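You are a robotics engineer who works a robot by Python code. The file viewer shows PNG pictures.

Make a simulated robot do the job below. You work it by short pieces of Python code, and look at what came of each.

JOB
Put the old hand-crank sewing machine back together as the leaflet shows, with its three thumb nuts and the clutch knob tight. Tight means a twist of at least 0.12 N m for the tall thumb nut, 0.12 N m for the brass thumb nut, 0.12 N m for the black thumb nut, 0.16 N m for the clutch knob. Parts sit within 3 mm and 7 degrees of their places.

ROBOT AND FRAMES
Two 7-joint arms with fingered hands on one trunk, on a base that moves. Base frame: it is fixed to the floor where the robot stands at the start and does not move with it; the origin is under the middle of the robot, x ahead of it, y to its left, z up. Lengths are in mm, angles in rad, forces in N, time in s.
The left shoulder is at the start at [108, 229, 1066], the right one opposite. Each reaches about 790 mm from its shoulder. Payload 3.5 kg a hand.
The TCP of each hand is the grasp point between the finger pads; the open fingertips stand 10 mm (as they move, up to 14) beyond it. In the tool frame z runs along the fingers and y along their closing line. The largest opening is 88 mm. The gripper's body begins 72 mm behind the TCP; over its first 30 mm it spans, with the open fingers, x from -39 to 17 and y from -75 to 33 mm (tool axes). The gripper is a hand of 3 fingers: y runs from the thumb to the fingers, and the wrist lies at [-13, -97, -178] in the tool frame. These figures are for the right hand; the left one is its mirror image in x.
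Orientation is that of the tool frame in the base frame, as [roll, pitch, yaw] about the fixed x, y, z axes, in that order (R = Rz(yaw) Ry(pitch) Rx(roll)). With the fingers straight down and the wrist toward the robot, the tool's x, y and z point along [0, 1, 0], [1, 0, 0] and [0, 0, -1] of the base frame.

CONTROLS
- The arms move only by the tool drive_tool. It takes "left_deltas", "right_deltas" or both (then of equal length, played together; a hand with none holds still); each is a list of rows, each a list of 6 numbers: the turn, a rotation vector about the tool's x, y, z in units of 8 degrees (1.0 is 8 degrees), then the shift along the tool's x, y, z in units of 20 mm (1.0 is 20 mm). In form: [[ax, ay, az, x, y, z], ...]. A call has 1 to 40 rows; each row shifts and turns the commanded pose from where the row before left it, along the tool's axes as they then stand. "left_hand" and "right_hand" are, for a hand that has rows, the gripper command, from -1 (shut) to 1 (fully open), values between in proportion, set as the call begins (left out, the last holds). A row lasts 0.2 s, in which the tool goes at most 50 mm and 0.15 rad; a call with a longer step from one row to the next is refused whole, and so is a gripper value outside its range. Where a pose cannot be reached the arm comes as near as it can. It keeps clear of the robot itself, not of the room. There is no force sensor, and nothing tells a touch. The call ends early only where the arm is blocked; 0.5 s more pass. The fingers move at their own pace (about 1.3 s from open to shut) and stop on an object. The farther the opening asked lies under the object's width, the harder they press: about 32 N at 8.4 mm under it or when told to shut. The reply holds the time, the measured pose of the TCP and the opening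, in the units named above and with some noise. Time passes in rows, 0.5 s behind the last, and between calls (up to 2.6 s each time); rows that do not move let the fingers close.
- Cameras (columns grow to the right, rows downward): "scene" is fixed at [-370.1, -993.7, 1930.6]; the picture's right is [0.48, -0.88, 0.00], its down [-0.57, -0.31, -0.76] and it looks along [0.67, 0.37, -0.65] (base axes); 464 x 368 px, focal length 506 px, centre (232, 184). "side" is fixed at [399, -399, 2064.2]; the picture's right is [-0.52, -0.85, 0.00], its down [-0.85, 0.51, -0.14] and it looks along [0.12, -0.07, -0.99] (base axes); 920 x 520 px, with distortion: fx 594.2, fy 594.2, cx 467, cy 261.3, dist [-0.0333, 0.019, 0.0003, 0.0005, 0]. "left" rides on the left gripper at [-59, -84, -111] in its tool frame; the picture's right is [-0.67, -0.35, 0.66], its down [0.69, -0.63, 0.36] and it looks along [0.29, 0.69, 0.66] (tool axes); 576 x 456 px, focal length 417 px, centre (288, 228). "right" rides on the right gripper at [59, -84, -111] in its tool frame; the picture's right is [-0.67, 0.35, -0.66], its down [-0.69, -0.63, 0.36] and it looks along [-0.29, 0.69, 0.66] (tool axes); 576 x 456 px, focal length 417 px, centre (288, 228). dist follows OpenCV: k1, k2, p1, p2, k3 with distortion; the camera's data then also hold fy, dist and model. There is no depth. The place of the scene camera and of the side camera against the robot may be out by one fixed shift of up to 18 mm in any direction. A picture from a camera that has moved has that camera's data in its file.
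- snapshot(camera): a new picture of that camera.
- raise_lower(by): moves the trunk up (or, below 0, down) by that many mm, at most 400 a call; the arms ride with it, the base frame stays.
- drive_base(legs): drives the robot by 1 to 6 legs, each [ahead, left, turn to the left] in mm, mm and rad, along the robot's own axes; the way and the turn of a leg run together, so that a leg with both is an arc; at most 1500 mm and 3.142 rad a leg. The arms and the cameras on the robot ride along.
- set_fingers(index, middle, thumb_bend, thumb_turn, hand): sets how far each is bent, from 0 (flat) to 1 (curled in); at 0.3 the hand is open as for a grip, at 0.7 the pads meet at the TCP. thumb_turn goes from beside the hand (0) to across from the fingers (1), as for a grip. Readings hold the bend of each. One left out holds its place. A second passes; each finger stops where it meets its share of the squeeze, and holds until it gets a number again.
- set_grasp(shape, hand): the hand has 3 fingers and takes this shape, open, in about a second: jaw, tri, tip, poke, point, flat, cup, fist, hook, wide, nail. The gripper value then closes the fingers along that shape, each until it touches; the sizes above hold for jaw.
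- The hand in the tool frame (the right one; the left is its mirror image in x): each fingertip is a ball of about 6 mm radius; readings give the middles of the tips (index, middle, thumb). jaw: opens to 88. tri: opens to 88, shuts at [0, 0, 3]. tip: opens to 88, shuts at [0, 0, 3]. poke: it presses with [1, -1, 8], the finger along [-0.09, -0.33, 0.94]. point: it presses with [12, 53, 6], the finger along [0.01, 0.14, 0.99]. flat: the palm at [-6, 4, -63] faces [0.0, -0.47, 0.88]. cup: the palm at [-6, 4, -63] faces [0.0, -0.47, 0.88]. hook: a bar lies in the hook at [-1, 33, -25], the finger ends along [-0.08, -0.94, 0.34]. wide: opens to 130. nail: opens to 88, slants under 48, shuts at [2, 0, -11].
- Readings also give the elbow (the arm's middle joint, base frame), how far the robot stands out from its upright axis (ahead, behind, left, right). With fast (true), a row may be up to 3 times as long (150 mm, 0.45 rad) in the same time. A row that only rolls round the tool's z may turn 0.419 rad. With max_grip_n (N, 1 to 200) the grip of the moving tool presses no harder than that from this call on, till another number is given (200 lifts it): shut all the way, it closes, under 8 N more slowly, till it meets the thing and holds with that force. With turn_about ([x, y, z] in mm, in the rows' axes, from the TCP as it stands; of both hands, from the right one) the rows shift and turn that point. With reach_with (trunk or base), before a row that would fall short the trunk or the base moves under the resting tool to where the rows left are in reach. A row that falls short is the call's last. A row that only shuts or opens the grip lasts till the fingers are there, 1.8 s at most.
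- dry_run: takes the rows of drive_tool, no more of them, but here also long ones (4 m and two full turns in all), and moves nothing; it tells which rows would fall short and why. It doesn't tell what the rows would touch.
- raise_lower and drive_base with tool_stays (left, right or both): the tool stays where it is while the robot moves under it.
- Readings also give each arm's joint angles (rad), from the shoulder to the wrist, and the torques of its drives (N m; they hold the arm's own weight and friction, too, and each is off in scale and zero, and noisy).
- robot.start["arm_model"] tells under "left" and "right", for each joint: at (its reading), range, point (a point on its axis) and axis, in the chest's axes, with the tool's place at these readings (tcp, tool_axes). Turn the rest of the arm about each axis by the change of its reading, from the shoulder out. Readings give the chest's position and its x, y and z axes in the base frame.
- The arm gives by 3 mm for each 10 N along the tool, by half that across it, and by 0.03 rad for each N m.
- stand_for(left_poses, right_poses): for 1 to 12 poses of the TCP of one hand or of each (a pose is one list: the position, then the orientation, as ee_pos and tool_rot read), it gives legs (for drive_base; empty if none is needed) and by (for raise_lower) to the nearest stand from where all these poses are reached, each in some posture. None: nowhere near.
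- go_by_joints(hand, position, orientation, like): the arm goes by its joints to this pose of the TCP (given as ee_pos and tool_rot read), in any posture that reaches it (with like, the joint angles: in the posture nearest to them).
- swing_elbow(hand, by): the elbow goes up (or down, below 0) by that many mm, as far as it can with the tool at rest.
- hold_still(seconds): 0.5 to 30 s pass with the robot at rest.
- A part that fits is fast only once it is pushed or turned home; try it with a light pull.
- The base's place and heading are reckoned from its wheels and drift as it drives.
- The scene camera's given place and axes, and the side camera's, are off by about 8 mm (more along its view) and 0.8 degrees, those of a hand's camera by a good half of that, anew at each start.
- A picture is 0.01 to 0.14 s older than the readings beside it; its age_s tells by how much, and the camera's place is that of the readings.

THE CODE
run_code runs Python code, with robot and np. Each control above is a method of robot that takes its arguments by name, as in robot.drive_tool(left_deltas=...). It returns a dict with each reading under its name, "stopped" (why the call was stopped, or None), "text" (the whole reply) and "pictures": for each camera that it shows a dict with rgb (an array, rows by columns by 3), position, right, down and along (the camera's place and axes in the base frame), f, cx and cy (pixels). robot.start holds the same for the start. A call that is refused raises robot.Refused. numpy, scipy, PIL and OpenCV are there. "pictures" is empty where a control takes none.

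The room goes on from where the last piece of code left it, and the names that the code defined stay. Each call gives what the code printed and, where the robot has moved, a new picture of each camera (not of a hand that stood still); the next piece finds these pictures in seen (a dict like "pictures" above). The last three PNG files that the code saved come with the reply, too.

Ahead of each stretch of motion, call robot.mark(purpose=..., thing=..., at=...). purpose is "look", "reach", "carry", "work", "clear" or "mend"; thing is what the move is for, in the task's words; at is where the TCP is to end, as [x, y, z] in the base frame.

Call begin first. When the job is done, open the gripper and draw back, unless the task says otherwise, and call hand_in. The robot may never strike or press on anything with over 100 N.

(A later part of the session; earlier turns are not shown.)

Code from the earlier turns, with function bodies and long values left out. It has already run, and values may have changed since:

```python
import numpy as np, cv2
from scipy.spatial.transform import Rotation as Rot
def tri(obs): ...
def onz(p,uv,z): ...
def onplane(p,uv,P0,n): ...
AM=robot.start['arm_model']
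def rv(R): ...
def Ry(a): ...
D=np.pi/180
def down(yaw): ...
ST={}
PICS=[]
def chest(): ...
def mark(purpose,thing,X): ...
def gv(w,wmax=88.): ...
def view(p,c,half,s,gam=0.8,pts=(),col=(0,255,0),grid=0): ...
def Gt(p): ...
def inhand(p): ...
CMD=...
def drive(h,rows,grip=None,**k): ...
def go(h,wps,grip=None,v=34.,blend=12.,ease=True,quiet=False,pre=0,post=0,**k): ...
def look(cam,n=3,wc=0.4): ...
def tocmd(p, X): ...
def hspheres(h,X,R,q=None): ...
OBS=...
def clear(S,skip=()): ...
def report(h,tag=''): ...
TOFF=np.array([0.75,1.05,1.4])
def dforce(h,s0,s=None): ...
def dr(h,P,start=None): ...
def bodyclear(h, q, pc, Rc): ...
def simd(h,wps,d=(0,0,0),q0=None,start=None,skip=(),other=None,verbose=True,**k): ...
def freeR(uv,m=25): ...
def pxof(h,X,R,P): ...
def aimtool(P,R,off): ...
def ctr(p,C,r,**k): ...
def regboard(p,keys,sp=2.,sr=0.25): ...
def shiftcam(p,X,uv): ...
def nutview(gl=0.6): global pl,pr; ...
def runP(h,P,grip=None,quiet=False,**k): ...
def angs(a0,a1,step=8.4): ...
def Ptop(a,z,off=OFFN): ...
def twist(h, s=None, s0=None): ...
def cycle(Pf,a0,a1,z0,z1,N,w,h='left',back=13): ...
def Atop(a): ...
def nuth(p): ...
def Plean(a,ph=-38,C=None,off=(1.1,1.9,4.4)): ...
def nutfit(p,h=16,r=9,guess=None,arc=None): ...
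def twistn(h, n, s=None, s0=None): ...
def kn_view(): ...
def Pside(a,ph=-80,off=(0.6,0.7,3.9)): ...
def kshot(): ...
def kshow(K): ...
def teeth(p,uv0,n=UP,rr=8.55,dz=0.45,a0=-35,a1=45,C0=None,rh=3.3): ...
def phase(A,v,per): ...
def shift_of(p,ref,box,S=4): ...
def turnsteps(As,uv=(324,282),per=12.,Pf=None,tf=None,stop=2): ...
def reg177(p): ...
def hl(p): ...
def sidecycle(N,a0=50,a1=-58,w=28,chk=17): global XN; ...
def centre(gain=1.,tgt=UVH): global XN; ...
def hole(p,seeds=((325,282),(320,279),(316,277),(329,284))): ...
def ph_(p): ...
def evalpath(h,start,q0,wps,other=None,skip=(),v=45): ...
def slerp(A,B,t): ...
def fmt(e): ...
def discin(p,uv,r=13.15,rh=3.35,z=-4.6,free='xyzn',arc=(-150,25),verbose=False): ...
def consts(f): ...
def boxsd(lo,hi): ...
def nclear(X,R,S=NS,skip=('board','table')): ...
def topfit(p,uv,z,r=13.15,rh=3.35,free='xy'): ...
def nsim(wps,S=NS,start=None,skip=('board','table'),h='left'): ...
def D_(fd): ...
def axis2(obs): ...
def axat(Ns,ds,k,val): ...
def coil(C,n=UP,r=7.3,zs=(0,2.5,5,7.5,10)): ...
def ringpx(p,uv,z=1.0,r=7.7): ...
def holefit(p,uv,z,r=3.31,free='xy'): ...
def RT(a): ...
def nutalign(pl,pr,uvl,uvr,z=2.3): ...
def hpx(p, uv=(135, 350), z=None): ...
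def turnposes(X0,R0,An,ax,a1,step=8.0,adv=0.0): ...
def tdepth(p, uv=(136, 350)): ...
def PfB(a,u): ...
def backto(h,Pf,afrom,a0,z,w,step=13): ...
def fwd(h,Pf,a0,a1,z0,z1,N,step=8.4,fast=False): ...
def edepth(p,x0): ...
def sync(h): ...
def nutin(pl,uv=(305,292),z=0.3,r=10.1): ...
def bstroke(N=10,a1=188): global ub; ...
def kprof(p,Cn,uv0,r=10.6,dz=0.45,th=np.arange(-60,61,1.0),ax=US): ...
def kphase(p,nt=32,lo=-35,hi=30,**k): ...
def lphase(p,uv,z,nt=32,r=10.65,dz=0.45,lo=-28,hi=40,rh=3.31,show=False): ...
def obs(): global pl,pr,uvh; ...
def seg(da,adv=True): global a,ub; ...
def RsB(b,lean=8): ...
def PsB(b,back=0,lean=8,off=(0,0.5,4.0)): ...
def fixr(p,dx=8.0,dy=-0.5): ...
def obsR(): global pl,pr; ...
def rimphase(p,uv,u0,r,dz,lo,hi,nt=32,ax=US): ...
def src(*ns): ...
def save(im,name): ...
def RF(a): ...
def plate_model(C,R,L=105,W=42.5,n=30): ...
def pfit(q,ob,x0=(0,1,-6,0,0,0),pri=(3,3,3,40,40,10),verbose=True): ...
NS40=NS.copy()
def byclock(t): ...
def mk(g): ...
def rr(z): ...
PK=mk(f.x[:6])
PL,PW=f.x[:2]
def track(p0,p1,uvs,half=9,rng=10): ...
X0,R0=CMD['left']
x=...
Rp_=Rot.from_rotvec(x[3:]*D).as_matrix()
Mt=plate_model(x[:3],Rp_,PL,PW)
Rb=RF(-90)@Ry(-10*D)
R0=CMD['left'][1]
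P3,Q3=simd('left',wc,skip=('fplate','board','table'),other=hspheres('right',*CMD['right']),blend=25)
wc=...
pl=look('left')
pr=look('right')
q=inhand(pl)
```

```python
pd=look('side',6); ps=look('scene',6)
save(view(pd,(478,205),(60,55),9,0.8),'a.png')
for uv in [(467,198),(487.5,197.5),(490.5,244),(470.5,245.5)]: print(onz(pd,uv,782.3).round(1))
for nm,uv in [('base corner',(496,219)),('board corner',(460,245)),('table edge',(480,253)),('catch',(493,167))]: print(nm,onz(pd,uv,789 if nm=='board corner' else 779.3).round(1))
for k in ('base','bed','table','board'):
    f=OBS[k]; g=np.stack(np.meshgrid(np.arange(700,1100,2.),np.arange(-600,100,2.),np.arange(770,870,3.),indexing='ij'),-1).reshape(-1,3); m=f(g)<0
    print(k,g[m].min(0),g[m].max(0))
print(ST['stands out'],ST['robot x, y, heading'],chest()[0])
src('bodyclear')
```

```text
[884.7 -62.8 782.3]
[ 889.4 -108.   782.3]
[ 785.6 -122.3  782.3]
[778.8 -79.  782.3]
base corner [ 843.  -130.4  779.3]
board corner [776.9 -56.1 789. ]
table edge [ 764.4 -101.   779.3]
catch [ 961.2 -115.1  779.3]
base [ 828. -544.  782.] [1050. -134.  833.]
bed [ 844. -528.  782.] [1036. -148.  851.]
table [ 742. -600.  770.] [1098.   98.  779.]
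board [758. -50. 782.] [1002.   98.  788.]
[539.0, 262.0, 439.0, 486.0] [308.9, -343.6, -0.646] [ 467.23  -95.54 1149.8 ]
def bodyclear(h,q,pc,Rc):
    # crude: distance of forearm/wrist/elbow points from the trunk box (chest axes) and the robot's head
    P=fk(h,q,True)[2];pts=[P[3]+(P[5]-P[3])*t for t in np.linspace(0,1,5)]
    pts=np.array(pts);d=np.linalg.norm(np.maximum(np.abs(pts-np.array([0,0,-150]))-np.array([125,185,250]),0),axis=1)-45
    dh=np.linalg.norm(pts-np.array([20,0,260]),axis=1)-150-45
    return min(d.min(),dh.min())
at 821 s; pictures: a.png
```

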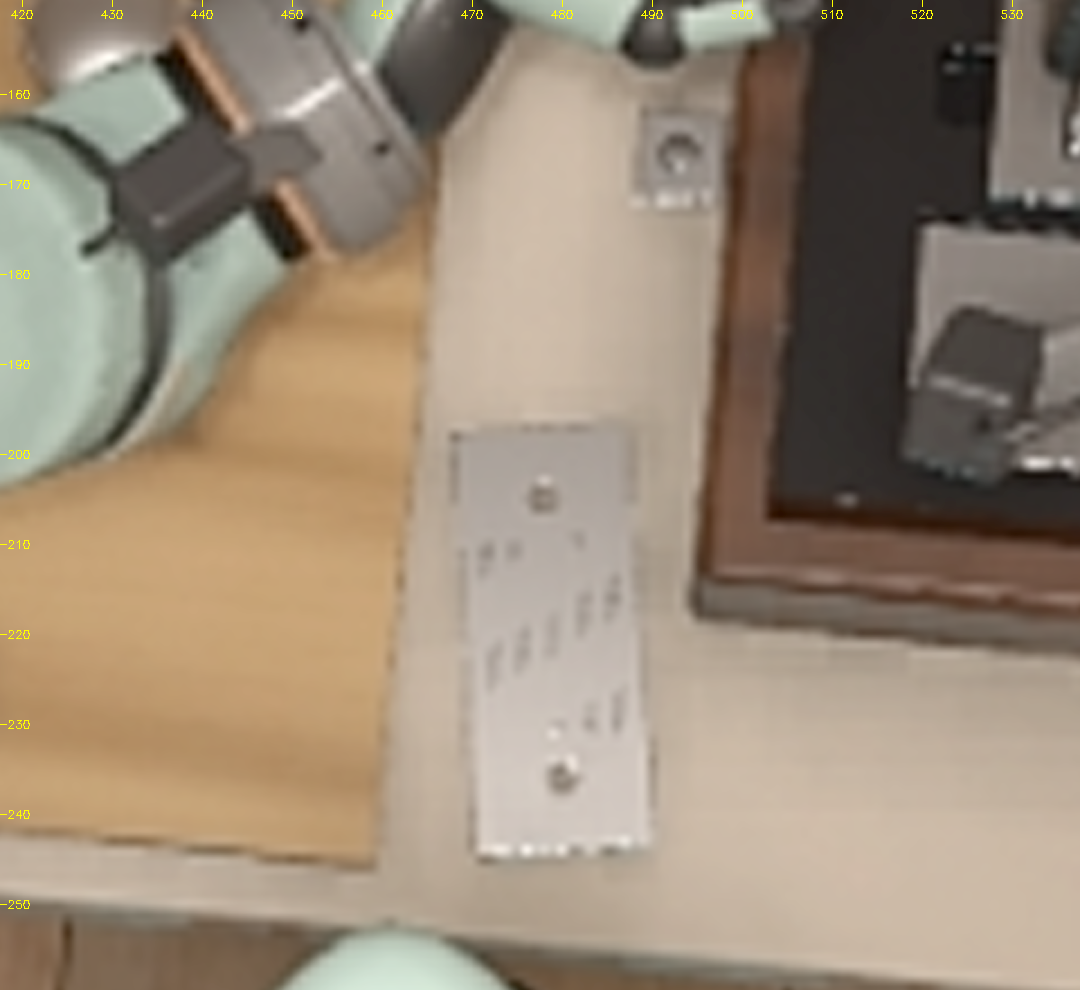

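```python
TZ=778.0   # table in arm readings
def Bpose(E,psi,al,tl,hz=0.0,Lr=88.0):
    # plate resting on its bottom edge at E (xy), long axis yaw psi (top end opposite), inclination al; hand tilt relative to plate tl
    Rpl=down(psi-90)@Ry(-al*D)           # plate frame: x toward the resting end, z into its back
    piv=np.r_[E[:2],TZ+hz]-Rpl@np.array([Lr,0,3+3.8])   # ball-centre line
    R=down(psi-90)@Ry(-(al+tl)*D)
    return (piv-R@np.array([0.3,0,-9.3]),R)
E0=np.array([851,-83.4]); 
print(AM['left']['range'])
Xh=np.array([781.,-97,835]); R0=CMD['left'][1]; Rh=down(-82)
wl=[(np.array([900.,-100,985]),slerp(R0,Rh,0.15)),(np.array([810.,-85,900]),slerp(R0,Rh,0.75)),(Xh,Rh)]
P1,Q1=simd('left',wl,skip=('fplate',),other=hspheres('right',*CMD['right']),blend=25)
P2,Q2=simd('left',[(np.array([781.,-97,777]),Rh),Bpose(E0,26,0,0)],start=(Xh,Rh),q0=Q1[-1],skip=('fplate','table','board'))
for ps_ in (26,):
  for tl in (0,-8):
    W_=[Bpose(E0,ps_,a,t) for a,t in ((10,6),(25,10),(40,10),(55,6),(70,tl+2),(82,tl))]
    W_+=[Bpose(E0,ps_+5,82,tl+5,25),Bpose(E0,ps_+25,82,10,65),Bpose(E0+[45,-5],80,82,10,130),Bpose(E0+[94,-50],89.5,82,10,168)]
    P3,Q3=simd('left',W_[:6],start=Bpose(E0,26,0,0),q0=Q2[-1],skip=('fplate','table'),blend=10)
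    P4,Q4=simd('left',W_[6:],start=W_[5],q0=Q3[-1],skip=('fplate','table'),other=hspheres('right',*CMD['right']),blend=20)
    print(Q3[::3].round(2)); print(Q4[::3].round(2))
```

```text
[[-1.15192, 2.96706], [-0.40143, 2.56563], [-2.56563, 2.56563], [0.03491, 2.51327], [-2.86234, 2.86234], [-2.86234, 2.86234], [-3.00197, 3.00197]]
left rows 23 err 0.1 dq 0.1 m 0.33 min|q6| 0.04 q [ 1.16  0.81 -1.38  2.18  1.21 -0.98  0.55] elb [ 775.  285. 1055.] 
    clear [(34.2, 'fpin', 0, 0), (36.5, 'base', 2, 22)] other 105
left rows 7 err 0.2 dq 0.16 m 0.35 min|q6| 0.92 q [ 0.9   0.62 -1.34  2.11  0.83 -1.21  0.96] elb [739. 257. 970.] 
    clear [(23.0, 'base', 4, 3)] 
left rows 16 err 0.0 dq 0.22 m 0.03 min|q6| 0.75 q [ 0.82  0.52 -0.87  1.22  2.83 -1.56  0.21] elb [731. 239. 951.] 
    clear [(4.3, 'base', 4, 5), (17.8, 'bed', 2, 11), (2.3, 'pin', 12, 15)] 
left rows 14 err 0.1 dq 0.28 m 0.03 min|q6| 0.13 q [ 1.13  0.87 -1.26  1.99  2.32  0.53  0.21] elb [ 766.  301. 1060.] 
    clear [(2.3, 'pin', 12, 0), (7.1, 'crank', 12, 4), (20.2, 'fpin', 1, 13)] other 85
[[ 0.91  0.63 -1.33  2.11  0.86 -1.18  0.94]
 [ 0.97  0.71 -1.31  2.03  1.18 -0.91  0.75]
 [ 1.02  0.76 -1.3   1.9   1.75 -0.75  0.36]
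 [ 0.95  0.74 -1.18  1.7   2.32 -0.93  0.08]
 [ 0.92  0.67 -1.09  1.44  2.74 -1.24  0.03]
 [ 0.82  0.52 -0.87  1.22  2.83 -1.56  0.21]]
[[ 0.81  0.53 -0.86  1.24  2.83 -1.54  0.22]
 [ 0.66  0.63 -0.76  1.53  2.74 -1.18  0.25]
 [ 0.55  0.7  -0.7   1.8   2.52 -0.73  0.26]
 [ 0.63  0.84 -0.82  2.    2.21 -0.13  0.37]
 [ 1.1   0.88 -1.24  2.    2.29  0.49  0.24]]
left rows 15 err 0.0 dq 0.21 m 0.03 min|q6| 0.75 q [ 0.92  0.63 -1.04  1.31  2.83 -1.38  0.06] elb [747. 258. 981.] 
    clear [(4.2, 'base', 4, 6), (18.7, 'pin', 12, 14)] 
left rows 15 err 0.2 dq 0.19 m 0.03 min|q6| 0.07 q [ 1.    0.82 -1.1   1.99  2.52  0.44 -0.04] elb [ 752.  300. 1027.] 
    clear [(19.5, 'pin', 12, 0), (10.6, 'crank', 12, 5), (20.2, 'fpin', 1, 14)] other 85
[[ 0.91  0.63 -1.33  2.11  0.86 -1.18  0.94]
 [ 0.97  0.71 -1.31  2.03  1.18 -0.92  0.76]
 [ 1.02  0.76 -1.31  1.9   1.73 -0.75  0.38]
 [ 0.95  0.74 -1.19  1.71  2.29 -0.92  0.08]
 [ 0.94  0.68 -1.09  1.42  2.74 -1.25  0.03]]
[[ 0.9   0.64 -1.03  1.34  2.83 -1.36  0.08]
 [ 0.78  0.71 -0.92  1.54  2.82 -1.11  0.11]
 [ 0.64  0.76 -0.84  1.75  2.76 -0.76  0.09]
 [ 0.64  0.84 -0.83  1.95  2.57 -0.26  0.07]
 [ 0.89  0.86 -1.04  2.02  2.49  0.29  0.02]]
at 821 s; pictures: none, as the robot has not moved
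```

```python
mark('mend','face plate',[778,-97,779])
print(sync('left'))
Xh=np.array([778.,-97,815]); R0=CMD['left'][1]; Rh=down(-76)
wl=[(np.array([900.,-100,985]),slerp(R0,Rh,0.15)),(np.array([808.,-85,900]),slerp(R0,Rh,0.75)),(Xh+[0,0,20],Rh),(Xh,Rh)]
P1,Q1=simd('left',wl,skip=('fplate','table'),other=hspheres('right',*CMD['right']),blend=25)
go('left',wl,grip=gv(48),blend=25); print(ST['left_fingertips'])
pl=look('left'); q=inhand(pl)
save(view(pl,(350,280),(220,176),3,0.7),'a.png')
```

```text
(array([-0. , -0.6,  0.4]), array([ 0. ,  0.1, -0. ]))
left rows 23 err 0.2 dq 0.24 m 0.29 min|q6| 0.02 q [ 1.27  0.8  -1.57  2.19  0.96 -0.88  0.84] elb [ 788.  275. 1075.] 
    clear [(33.7, 'fpin', 0, 0), (31.1, 'base', 2, 22)] other 104
left t 825.7 cmd [778. -97. 815.] rd [-1.8 -0.3 -0.3] G [-0.4  0.2 -1.1] rot [0.1 0.  0.2] w 49.0 F [-0.5  1.   0.8] t567 [-0.09  0.03  0.02]
     elb [ 786.  276. 1075.] q [ 1.25  0.8  -1.56  2.2   0.96 -0.9   0.84]
[[1.0, 30.3, -10.0], [7.8, -3.2, -39.1], [-0.6, -30.2, -11.0]]
at 826 s; pictures: scene, left, side, a.png
```

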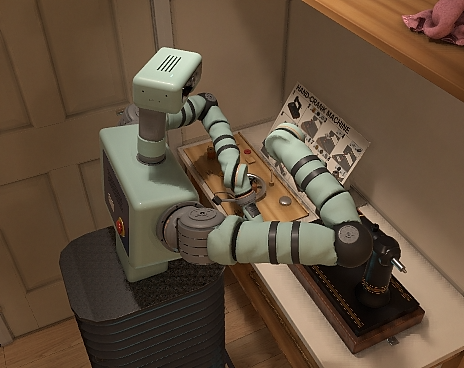

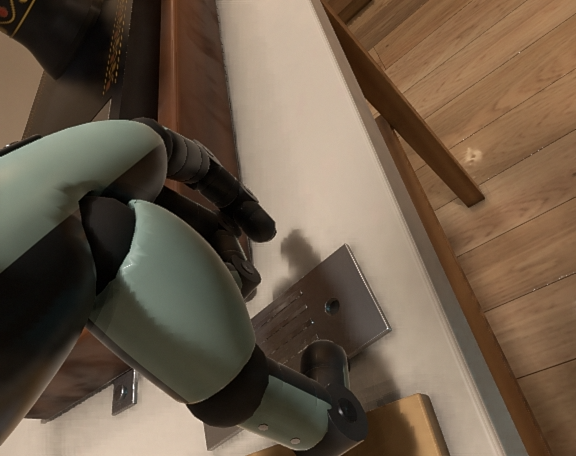

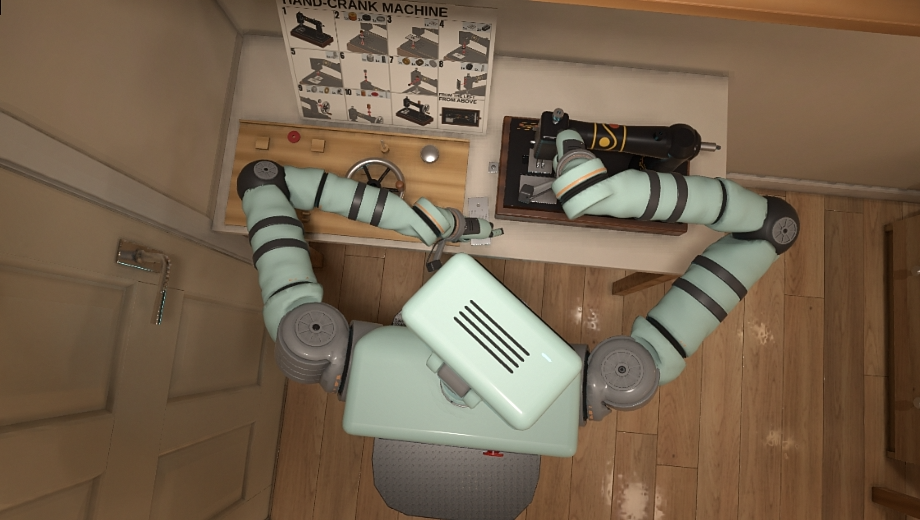

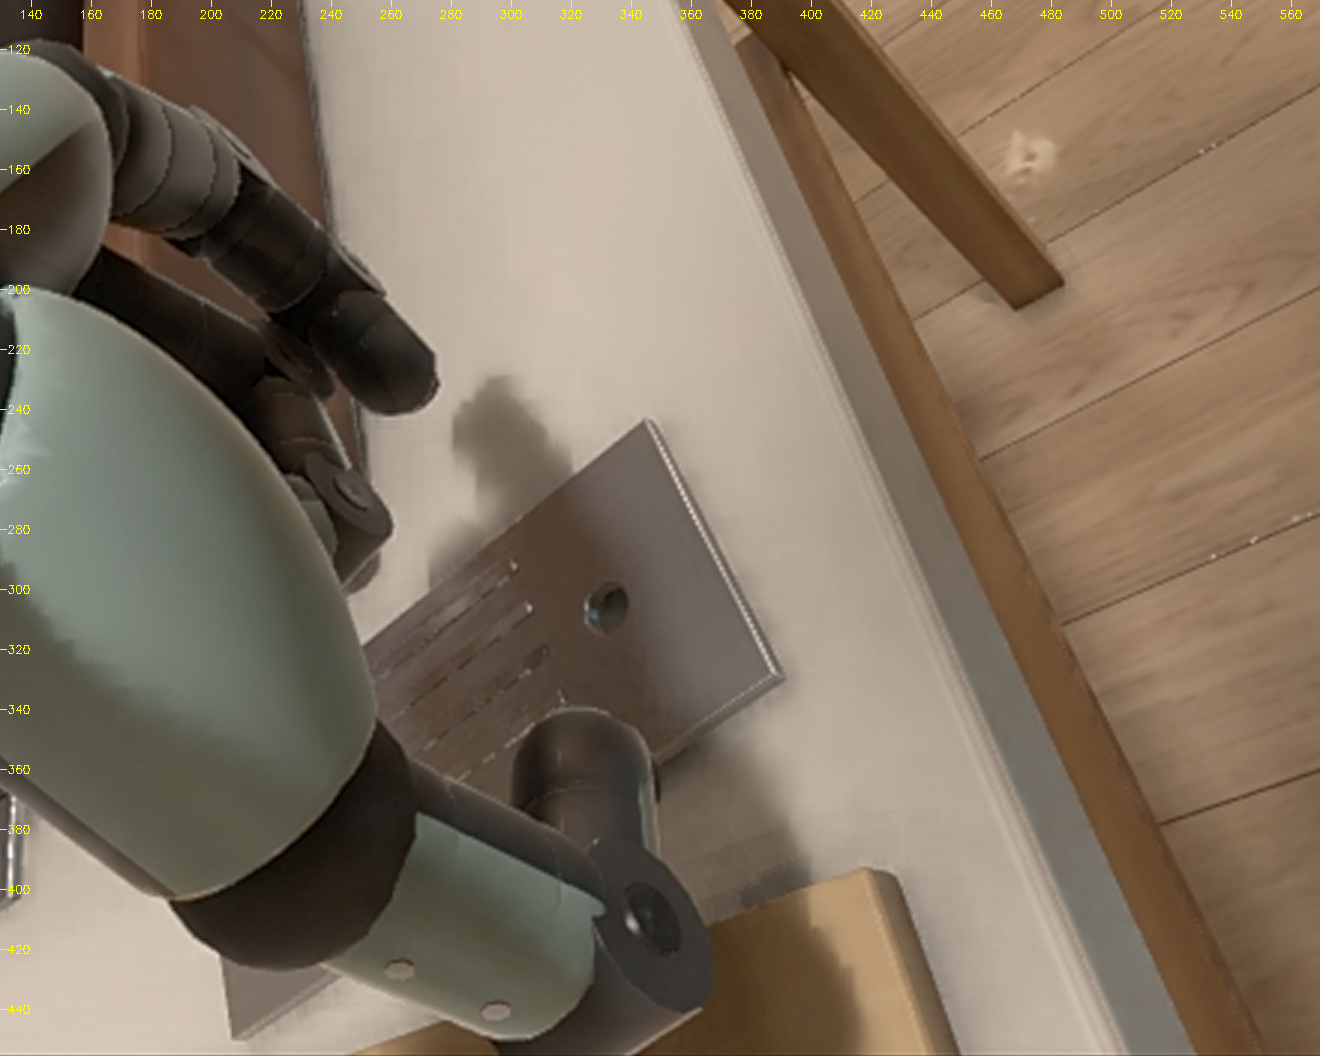

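```python
x=pfit(q,{'a':(345.3,243.3),'b':(389.3,328.3),'h':(331.7,306),'r1':(301,292.3),'r2':(306,306.3),'c':(207.3,449.5)},x0=(37,0,32,0,0,6),pri=(9,9,3,0.4,0.4,10))
Rp_=Rot.from_rotvec(x[3:]*D).as_matrix(); Xt,Rt_=Gt(pl); Cw=Xt+Rt_@x[:3]; Rw_=Rt_@Rp_
print(Cw,np.arctan2(Rw_[1,0],Rw_[0,0])/D,{k:(Cw+Rw_@np.array(PK[k])).round(1).tolist() for k in ('a','b','c','d','h')})
zt=Cw[2]-3
print('board',[onz(pl,uv,zt+9.9).round(1).tolist() for uv in [(419,393),(366,411.5),(284,444),(248,455)]])
print('table',[onz(pl,uv,zt).round(1).tolist() for uv in [(400,213),(450,326),(500,440)]])
print('base',[onz(pl,uv,zt).round(1).tolist() for uv in [(238,170),(250,250),(256,290)]])
# thumb IP joint from the two cameras' pictures taken with the hand at the head
pa=byclock(820.4); pb=[p for p in PICS if p['cam']=='right'][-1]
J=tri([(pa,(331.5,346)),(fixr(pb),(81.5,156.5))]); Xa,Ra_=Gt(pa); print(J,Ra_.T@(J[0]-Xa))
qq=inhand(pl)
for xx in (-7,-8,-9,-10): print(xx,onplane(qq,(347.5,409),np.array([xx,0,0]),np.array([1.,0,0])).round(1),onplane(qq,(340,454),np.array([xx+4,0,0]),np.array([1.,0,0])).round(1),onplane(qq,(363.5,440),np.array([xx,0,0]),np.array([1.,0,0])).round(1),onplane(qq,(367.5,424),np.array([xx,0,0]),np.array([1.,0,0])).round(1))
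```

```text
[42.82 13.57 31.13 -0.18  0.03  5.9 ] [-0.1  0.  -1.   0.   0.5  0.5  0.1 -0.4  0.2 -0.6 -0.   0.2]
[822.2  -99.69 783.43] 8.220846183539955 {'a': [772.9, -128.7, 783.4], 'b': [766.7, -85.8, 783.4], 'c': [871.4, -70.7, 783.4], 'd': [877.6, -113.6, 783.5], 'h': [787.6, -104.7, 783.4]}
board [[761.0, -59.7, 790.3], [781.2, -60.2, 790.3], [819.2, -59.8, 790.3], [838.7, -60.7, 790.3]]
table [[746.3, -129.3, 780.4], [746.2, -78.4, 780.4], [746.3, -42.6, 780.4]]
base [[831.1, -224.5, 780.4], [830.8, -160.9, 780.4], [830.7, -135.5, 780.4]]
(array([ 912.64, -134.26, 1005.84]), array([0.44, 0.44])) [ -7.88 -31.48 -17.6 ]
-7 [ -7.  -49.6 -23.4] [ -3.  -57.5 -27.3] [ -7.  -56.7 -22.9] [ -7.  -52.8 -17.8]
-8 [ -8.  -50.4 -25.2] [ -4.  -58.1 -28.9] [ -8.  -57.3 -24.7] [ -8.  -53.5 -19.8]
-9 [ -9.  -51.1 -27.1] [ -5.  -58.6 -30.6] [ -9.  -57.9 -26.6] [ -9.  -54.2 -21.8]
-10 [-10.  -51.9 -28.9] [ -6.  -59.1 -32.2] [-10.  -58.5 -28.5] [-10.  -54.9 -23.7]
at 826 s; pictures: none, as the robot has not moved
```

```python
OBS['board']=boxsd((759,-60,770),(1003,456,789.2)); OBS['base']=boxsd((829,-545,770),(1051,-133,834)); OBS.pop('fplate',None)
Hc=tocmd(pl,Cw+Rw_@np.array(PK['h'])); print(Hc)
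Hh=(Hc+Cw+Rw_@np.array(PK['h']))/2
psi0=8.2; Ra=down(psi0-90); Xg=aimtool(Hh,Ra,(-1.7,0.0,0)); Xg[2]=778.5
def Bp(P,psi,al,tl,hz=0.0,Lr=86.0,TZ=779.0):
    Rpl=down(psi-90)@Ry(-al*D); off=Rpl@np.array([Lr,0,6.8]); piv=np.r_[P[:2],TZ+hz-off[2]]
    R=down(psi-90)@Ry(-(al+tl)*D); return (piv-R@np.array([0.3,0,-9.3]),R),piv,Rpl
SEQ=[((Xg[0]+1,Xg[1]-1),9,6,2),((792,-107),10.5,16,6),((794,-114),18,35,9),((792,-122),35,52,10),((788,-124),60,62,10),((788,-120),78,72,9),((790,-112),84,80,9)]
WB=[Bp(np.array(p_),a,b,c)[0] for p_,a,b,c in SEQ]
for p_,a,b,c in SEQ:
    _,piv,Rpl=Bp(np.array(p_),a,b,c); M_=plate_model(piv+Rpl@np.array([33,0,5.3]),Rpl,PL,PW); print(_[0].round(1),{k:round(OBS[k](M_).min(),1) for k in('board','base','bed')},M_[:,0].min().round())
P2,Q2=simd('left',[(Xg,Ra)],skip=('table',))
P3,Q3=simd('left',WB,start=(Xg,Ra),q0=Q2[-1],skip=('table',),blend=8,other=hspheres('right',*CMD['right']))
print(Q3[::2].round(2)); pc,Rc=chest(); print([round(bodyclear('left',q_,pc,Rc)) for q_ in Q3[::3]])
print(dr('left',P2+P3)['text'][:300])
```

```text
[ 788.2  -104.67  783.83]
[ 789.  -105.7  785.6] {'board': np.float64(10.7), 'base': np.float64(11.6), 'bed': np.float64(26.4)} 767.0
[ 788.3 -107.7  800.7] {'board': np.float64(10.9), 'base': np.float64(10.6), 'bed': np.float64(25.8)} 768.0
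[ 787.7 -116.1  827.4] {'board': np.float64(12.6), 'base': np.float64(7.3), 'bed': np.float64(23.6)} 769.0
[ 785.2 -126.8  846.9] {'board': np.float64(16.3), 'base': np.float64(8.6), 'bed': np.float64(26.7)} 766.0
[ 783.5 -131.7  855.5] {'board': np.float64(22.3), 'base': np.float64(18.3), 'bed': np.float64(36.1)} 762.0
[ 786.1 -129.   861.7] {'board': np.float64(34.5), 'base': np.float64(22.5), 'bed': np.float64(38.2)} 764.0
[ 789.  -121.3  865. ] {'board': np.float64(40.1), 'base': np.float64(25.5), 'bed': np.float64(41.6)} 768.0
left rows 4 err 0.1 dq 0.09 m 0.34 min|q6| 0.72 q [ 1.26  0.74 -1.63  2.03  1.   -0.72  0.6 ] elb [ 792.  260. 1064.] 
    clear [(11.7, 'board', 3, 3)] 
left rows 24 err 0.2 dq 0.31 m 0.25 min|q6| 0.0 q [ 0.18  0.63 -0.86  2.03  2.35 -0.02 -0.36] elb [550. 302. 888.] 
    clear [(12.6, 'board', 3, 0), (1.8, 'base', 4, 4), (2.3, 'bed', 4, 8), (12.3, 'crank', 12, 14)] other 199
[[ 1.28  0.74 -1.64  2.02  1.05 -0.69  0.58]
 [ 1.39  0.74 -1.73  1.94  1.39 -0.51  0.36]
 [ 1.41  0.74 -1.72  1.85  1.97 -0.51 -0.06]
 [ 1.31  0.75 -1.6   1.77  2.26 -0.65 -0.16]
 [ 1.23  0.75 -1.52  1.7   2.47 -0.75 -0.18]
 [ 1.15  0.78 -1.46  1.72  2.55 -0.69 -0.17]
 [ 1.06  0.8  -1.41  1.75  2.61 -0.61 -0.17]
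 [ 0.96  0.84 -1.37  1.85  2.58 -0.4  -0.2 ]
 [ 0.85  0.87 -1.33  1.94  2.54 -0.18 -0.24]
 [ 0.68  0.85 -1.24  2.01  2.49  0.   -0.31]
 [ 0.47  0.79 -1.1   2.06  2.41  0.12 -0.37]
 [ 0.22  0.66 -0.89  2.03  2.35  0.01 -0.36]]
[172, 197, 210, 211, 205, 180, 140, 90]
every row is in reach
left fingertips at the last pose, as now bent (base frame): [[597.0, -574.0, 864.0], [592.0, -530.0, 857.0], [553.0, -533.0, 864.0]]
at 826 s; pictures: scene, side
```

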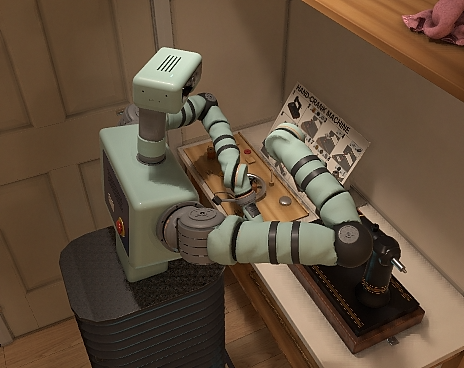

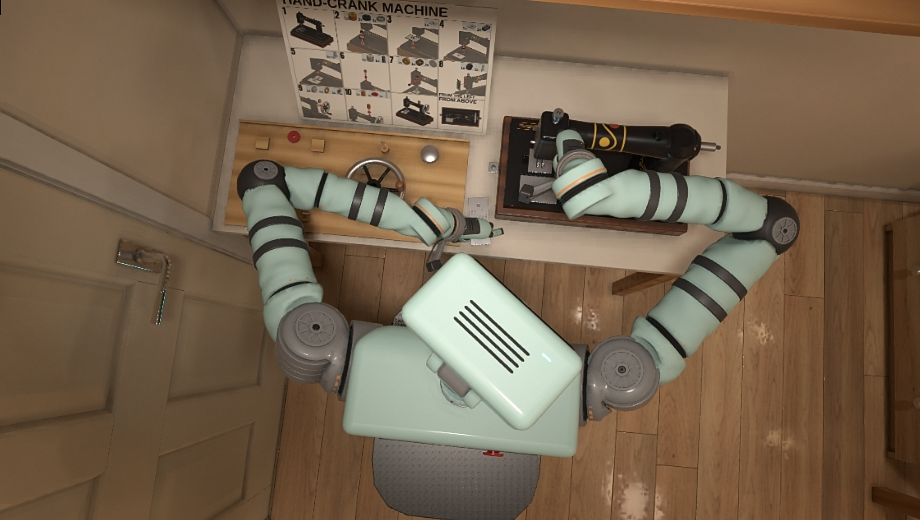

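```python
SEQ=[((Xg[0]-0.5,Xg[1]),8.2,6,2),((786,-102),8,16,6),((781,-101),10,35,9),((777,-111),28,52,10),((777,-120),55,63,10),((781,-120),76,72,9),((785,-112),84,80,9)]
WB=[Bp(np.array(p_),a,b,c)[0] for p_,a,b,c in SEQ]
for p_,a,b,c in SEQ:
    _,piv,Rpl=Bp(np.array(p_),a,b,c); M_=plate_model(piv+Rpl@np.array([33,0,5.3]),Rpl,PL,PW); print(_[0].round(1),{k:round(OBS[k](M_).min(),1) for k in('board','base','bed')},M_[:,0].min().round())
P3,Q3=simd('left',WB,start=(Xg,Ra),q0=Q2[-1],skip=('table',),blend=8); nsim(WB,S=NS40,start=(Xg,Ra),skip=('table',))
s0=ST.copy()
go('left',[(Xg+[0,0,14],Ra),(Xg,Ra)],grip=gv(45),v=8,blend=4); print(dforce('left',s0),ST['left_fingertips'])
pl=look('left'); q=inhand(pl); Xt,Rt_=Gt(pl); xe=np.r_[Rt_.T@(Cw-Xt),rv(Rt_.T@Rw_)/D]; print(xe)
save(view(q,(300,320),(130,135),4,0.55,pts=[plate_model(xe[:3],Rt_.T@Rw_,PL,PW),np.array(ST['left_fingertips'])+TOFF]),'a.png')
```

```text
[ 787.5 -104.7  785.6] {'board': np.float64(10.9), 'base': np.float64(12.4), 'bed': np.float64(27.0)} 766.0
[ 782.3 -102.5  800.7] {'board': np.float64(9.2), 'base': np.float64(15.0), 'bed': np.float64(29.7)} 763.0
[ 774.4 -102.2  827.4] {'board': np.float64(8.0), 'base': np.float64(18.2), 'bed': np.float64(33.2)} 758.0
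[ 769.6 -114.9  846.9] {'board': np.float64(9.0), 'base': np.float64(22.2), 'bed': np.float64(39.8)} 752.0
[ 771.8 -127.4  856.3] {'board': np.float64(19.5), 'base': np.float64(28.4), 'bed': np.float64(46.5)} 751.0
[ 778.8 -129.   861.7] {'board': np.float64(33.9), 'base': np.float64(28.4), 'bed': np.float64(44.4)} 757.0
[ 784.  -121.3  865. ] {'board': np.float64(40.1), 'base': np.float64(29.1), 'bed': np.float64(45.4)} 763.0
left rows 25 err 0.1 dq 0.33 m 0.15 min|q6| 0.0 q [ 0.17  0.63 -0.86  2.04  2.5  -0.02 -0.52] elb [547. 303. 888.] 
    clear [(12.5, 'board', 3, 0), (8.5, 'base', 4, 4), (18.1, 'bed', 4, 11), (8.3, 'crank', 12, 14)] 
nclear 98 [(2.6, 'board', 8, 0), (9.4, 'base', 14, 19), (16.8, 'bed', 15, 22)]
left t 828.4 cmd [ 789.6 -104.4  778.5] rd [-0.   1.7  0. ] G [-0.9  1.9 -1.3] rot [ 0.2 -0.   0.2] w 44.9 F [-0.1 -2.6  0.7] t567 [ 0.09 -0.35 -0.09]
     elb [ 790.  262. 1062.] q [ 1.25  0.75 -1.62  2.05  0.99 -0.73  0.61]
[ 0.6 -3.9 -1. ] [[0.7, 27.5, -10.6], [7.5, -3.2, -40.9], [0.9, -28.8, -11.1]]
[33.1   1.11 -5.3  -0.2   0.    0.08]
at 828 s; pictures: scene, left, side, a.png
```

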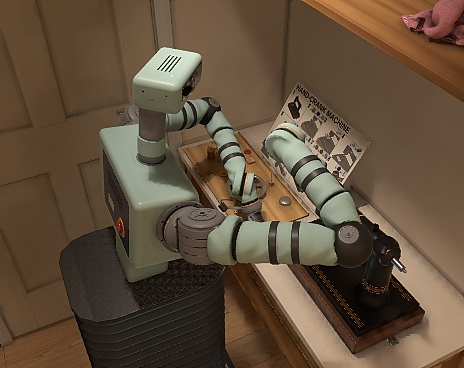

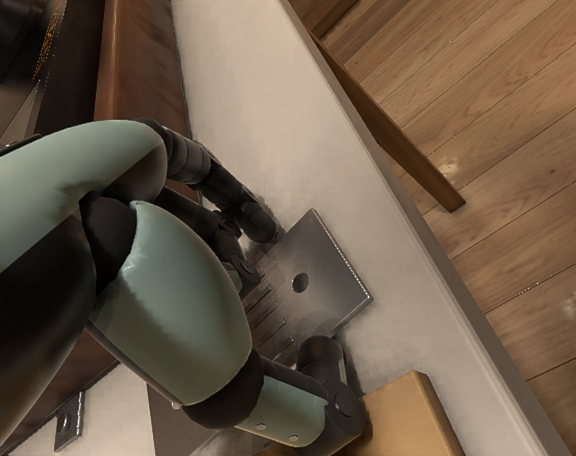

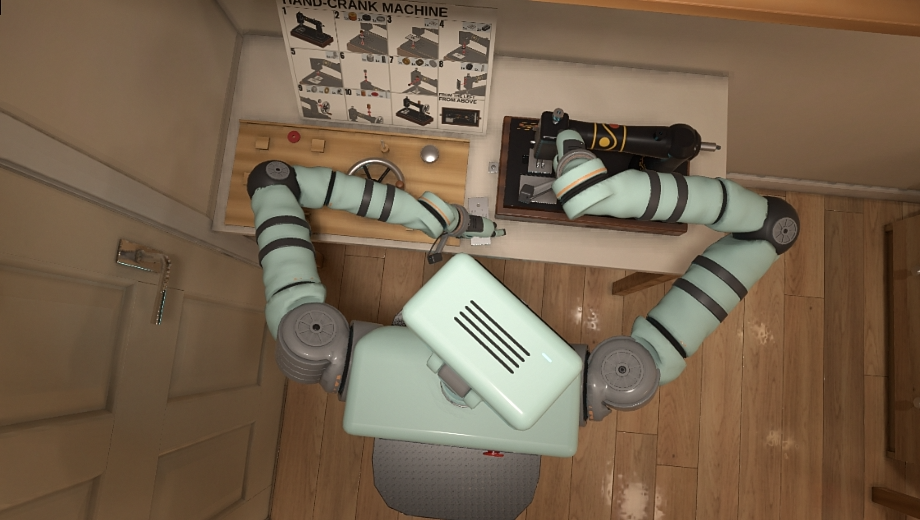

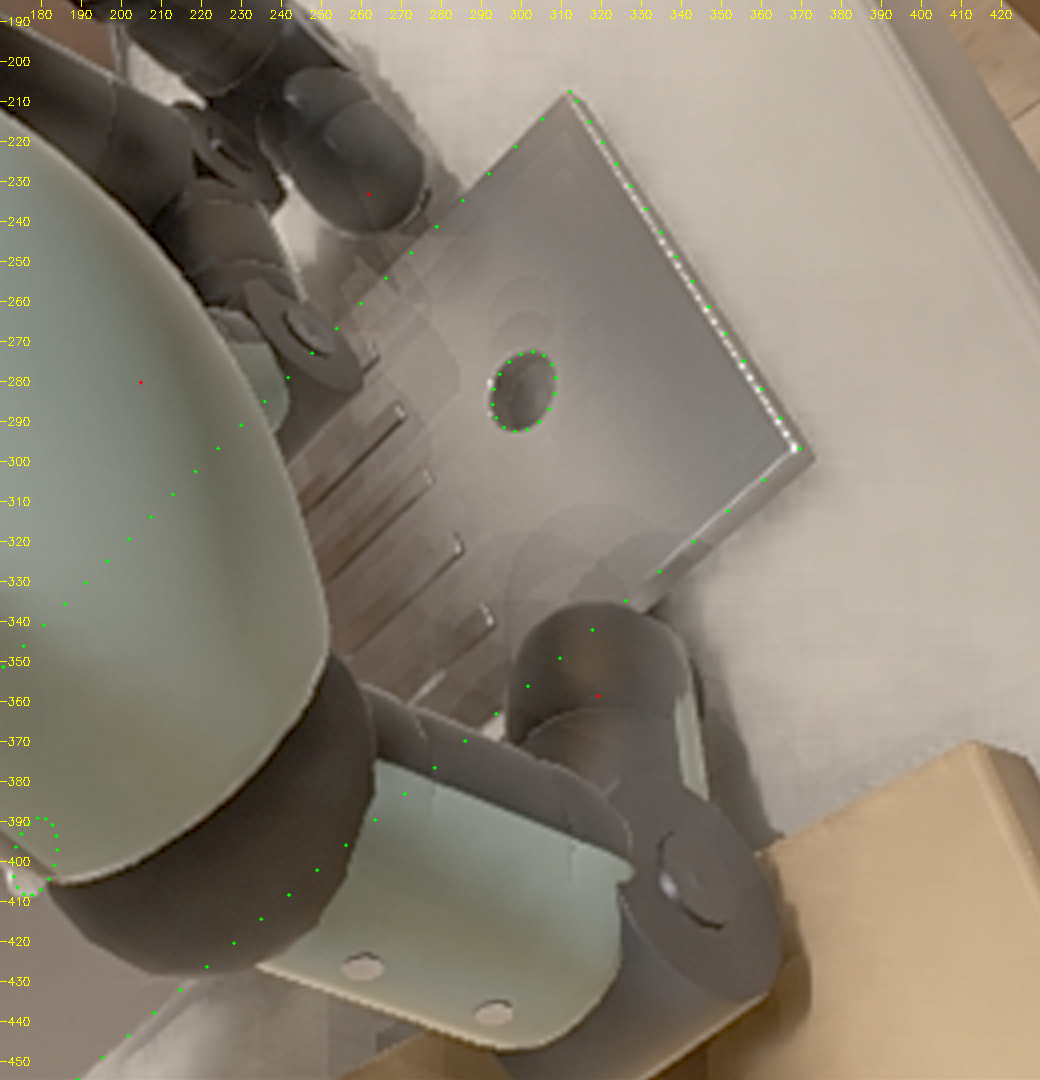

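```python
drive('left',[[0,0,0,0,0.07,0.11],[0,0,0,0,0,0.07]]+[[0]*6]*3,-1,max_grip_n=10); report('left'); print(ST['left_fingertips'])
pl=look('left'); q=inhand(pl); a1=view(q,(300,320),(130,135),3.5,0.55)
mark('carry','face plate',[945,-193,1034])
X0,R0=CMD['left']
if 36<ST['left_width']<41.5:
    go('left',[(X0+[0,0,4],R0)]+WB[:3],v=20,blend=6); print(ST['left_fingertips'])
pl=look('left'); q=inhand(pl)
save(np.hstack([a1,view(q,(300,320),(130,135),3.5,0.55)]),'a.png')
```

```text
left t 829.8 cmd [ 789.8 -105.8  774.9] rd [0.5 1.2 3.6] G [0.1 0.3 2.5] rot [ 0.4 -0.1  0. ] w 38.1 F [0.3 1.3 9.6] t567 [ 0.11 -0.4  -0.06]
[[-1.0, 24.1, -10.4], [8.0, -2.9, -44.9], [-0.2, -27.3, -10.8]]
left t 833.1 cmd [ 774.4 -102.2  827.4] rd [ 0.9  0.9 -0.4] G [ 0.5  1.2 -0.8] rot [-0.2  0.1 -0.3] w 37.1 F [ 0.6  0.5 -0.6] t567 [ 0.24 -0.04 -0.02]
     elb [ 790.  260. 1063.] q [ 1.24  0.75 -1.53  1.7   2.54 -0.89 -0.27]
[[-1.3, 24.6, -9.6], [8.3, -1.8, -49.8], [0.5, -26.1, -11.2]]
at 833 s; pictures: scene, left, side, a.png
```

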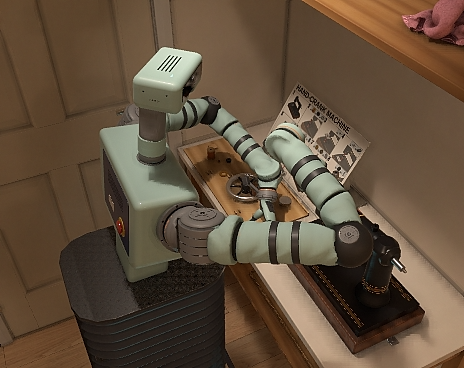

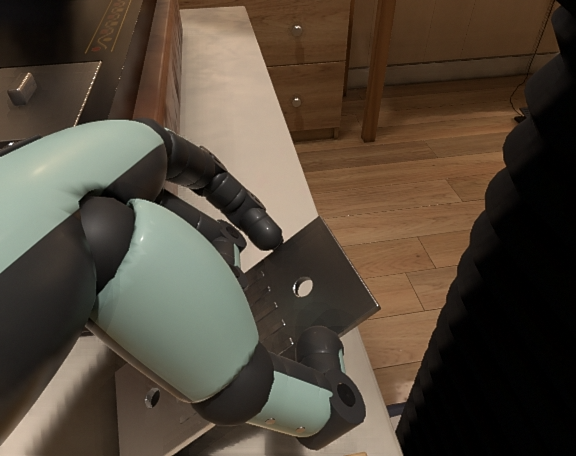

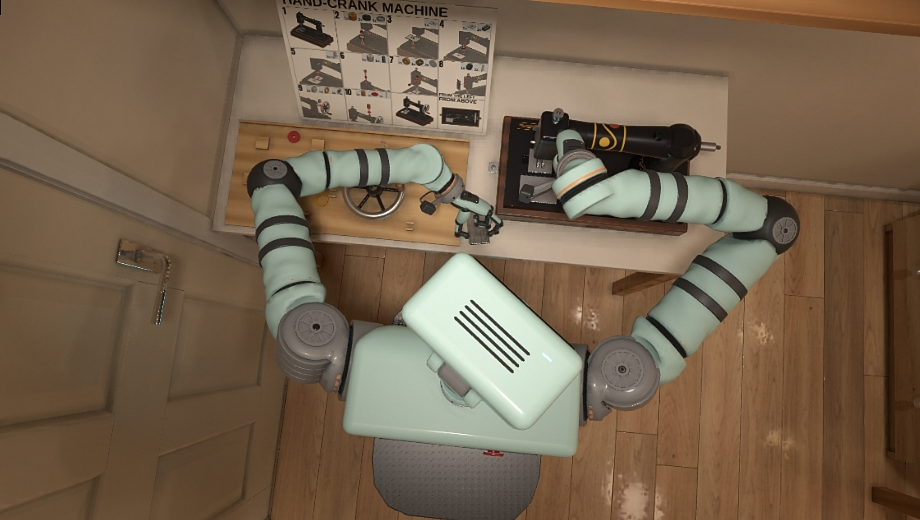

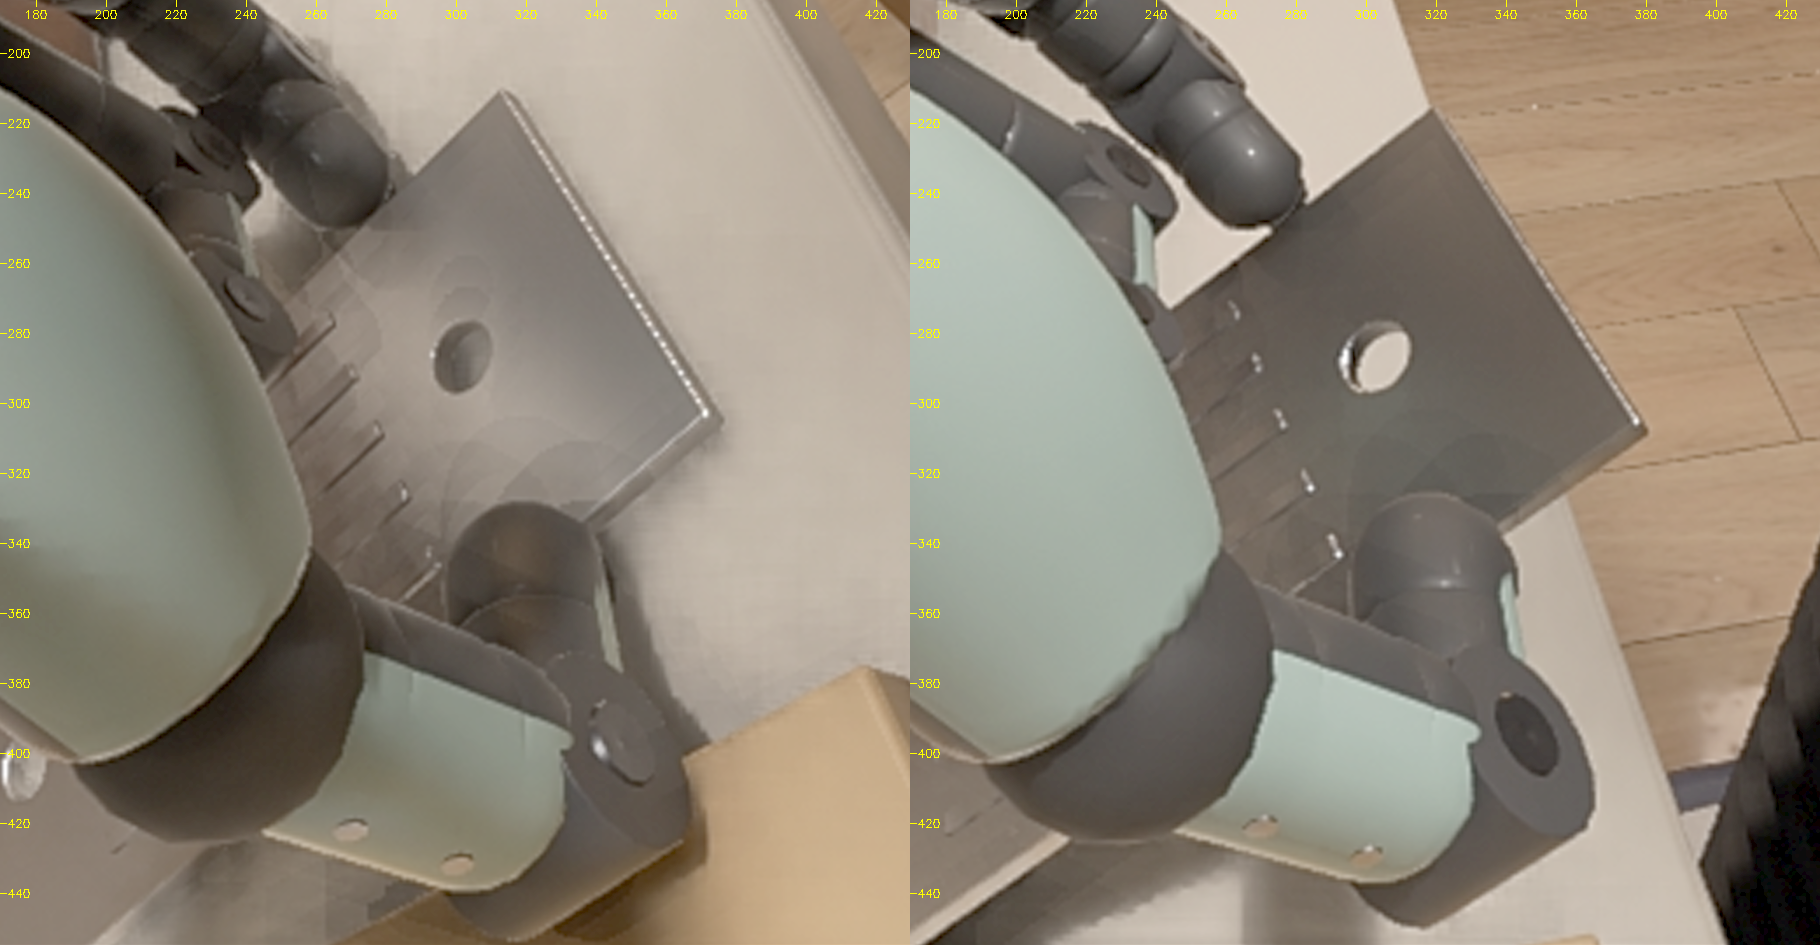

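```python
x=pfit(q,{'a':(319.3,215.7),'b':(379,307.5),'h':(302.5,286.5),'r2':(269,288.3),'r3':(276,304.5),'r4':(283.5,322),'r5':(291.3,341),'h2':(152,398)},x0=(33,0,-10,0,9,0),pri=(5,5,9,20,20,10))
Rp_=Rot.from_rotvec(x[3:]*D).as_matrix(); Xt,Rt_=Gt(pl); print('hole',x[:3]+Rp_@np.array(PK['h']),[(Xt+Rt_@(x[:3]+Rp_@(np.array(PK[k])+[0,0,3]))).round(1) for k in 'cd'])
WB2=WB[3:]+[Bp(np.array([786,-110]),85,80,12,hz=7)[0]]
P3,Q3=simd('left',WB2,skip=('table',),blend=8,v=28)
print(Q3[::2].round(2)); print(dr('left',P3)['text'][:120])
```

```text
[ 32.73  -0.48 -11.28  -0.63  11.01   0.15] [ 0.1 -0.4 -0.9 -1.7  0.5  0.4 -0.1  0.1 -0.   0.2  0.   0.3  0.4  0.3 -0.2 -0.3]
hole [-1.63 -0.53 -4.59] [array([844. , -67.2, 780.8]), array([ 851.6, -109.9,  781.3])]
left rows 21 err 0.0 dq 0.12 m 0.16 min|q6| 0.0 q [ 0.12  0.59 -0.81  2.03  2.49 -0.07 -0.49] elb [531. 294. 882.] 
    clear [(14.8, 'base', 4, 0), (18.1, 'bed', 4, 4), (8.4, 'crank', 12, 8), (27.5, 'board', 11, 19)] 
[[ 1.24  0.74 -1.52  1.69  2.56 -0.89 -0.26]
 [ 1.19  0.76 -1.49  1.7   2.61 -0.85 -0.24]
 [ 1.13  0.79 -1.46  1.72  2.67 -0.79 -0.23]
 [ 1.05  0.82 -1.42  1.76  2.7  -0.68 -0.23]
 [ 0.97  0.85 -1.39  1.84  2.68 -0.51 -0.26]
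 [ 0.87  0.87 -1.34  1.91  2.66 -0.34 -0.3 ]
 [ 0.75  0.87 -1.28  1.98  2.63 -0.17 -0.35]
 [ 0.59  0.84 -1.18  2.03  2.59 -0.03 -0.42]
 [ 0.43  0.78 -1.07  2.07  2.53  0.09 -0.48]
 [ 0.2   0.66 -0.89  2.04  2.48  0.   -0.49]
 [ 0.12  0.59 -0.81  2.03  2.49 -0.07 -0.49]]
every row is in reach
left fingertips at the last pose, as now bent (base frame): [[592.0, -566.0, 872.0], [597.0, -519.
at 833 s; pictures: scene, side
```

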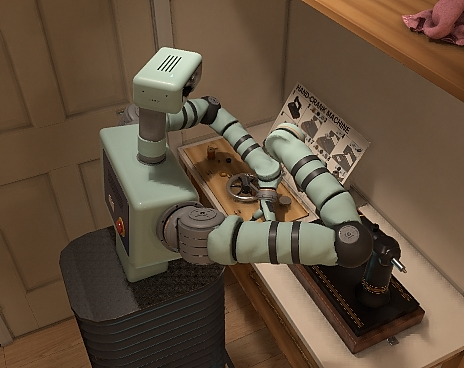

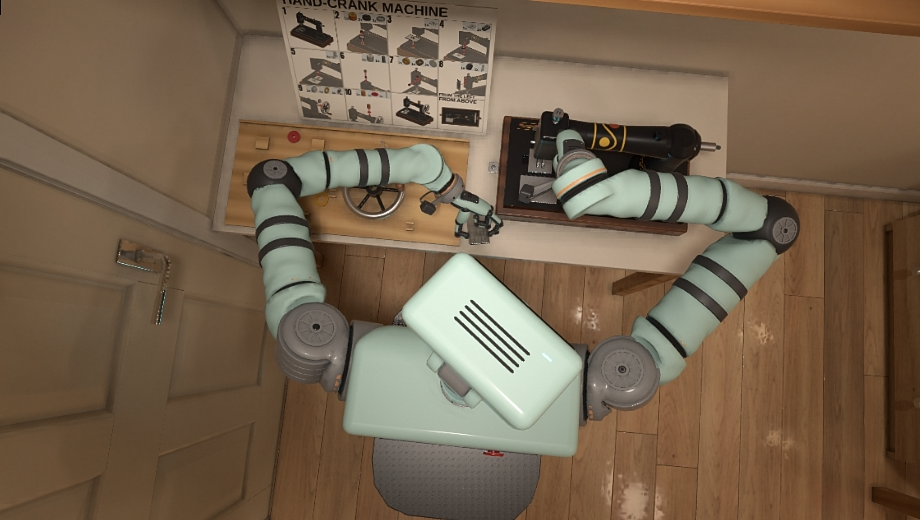

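```python
SEQ=[((776,-112),27,49,7),((775,-124),52,57,5),((780,-124),73,67,6),((785,-115),83,78,8)]
WB2=[Bp(np.array(p_),a,b,c,TZ=780)[0] for p_,a,b,c in SEQ]+[Bp(np.array([787,-111]),85,80,11,hz=9)[0]]
for p_,a,b,c in SEQ:
    _,piv,Rpl=Bp(np.array(p_),a,b,c); M_=plate_model(piv+Rpl@np.array([33,0,5.3]),Rpl,PL,PW); print({k:round(OBS[k](M_).min(),1) for k in('board','base','bed')},M_[:,0].min().round())
P3,Q3=simd('left',WB2,skip=('table',),blend=8,v=28)
cm=min(clear(hspheres('left',X,R,q_),('table',))[0] for (X,R),q_ in zip(P3,Q3)); print(cm)
if cm>10:
    runP('left',P3); print(ST['left_fingertips'])
    pl=look('left'); q=inhand(pl)
    save(view(q,(260,320),(160,135),4,0.55,pts=[plate_model(x[:3],Rp_,PL,PW)]),'a.png')
```

```text
{'board': np.float64(8.9), 'base': np.float64(21.1), 'bed': np.float64(38.6)} 751.0
{'board': np.float64(17.3), 'base': np.float64(26.4), 'bed': np.float64(44.7)} 749.0
{'board': np.float64(30.2), 'base': np.float64(27.8), 'bed': np.float64(44.0)} 756.0
{'board': np.float64(39.8), 'base': np.float64(27.6), 'bed': np.float64(43.6)} 762.0
left rows 21 err 0.1 dq 0.15 m 0.27 min|q6| 0.0 q [ 0.12  0.59 -0.81  2.05  1.99 -0.06 -0.01] elb [533. 294. 882.] 
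    clear [(15.0, 'base', 4, 0), (18.6, 'bed', 4, 3), (31.4, 'board', 11, 20)] 
15.0
left t 837.8 cmd [ 786.2 -120.3  874.3] rd [ 1.   0.2 -0.1] G [ 0.9  0.1 -1.2] rot [-0.1 -0.1  0.1] w 37.4 F [-0.7  0.4  0.1] t567 [0.   0.07 0.02]
     q [ 0.33  0.75 -1.07  2.05  1.44  0.28  0.52]
[[-1.0, 23.5, -10.4], [8.3, -1.8, -49.8], [0.5, -26.1, -11.2]]
at 838 s; pictures: scene, left, side, a.png
```

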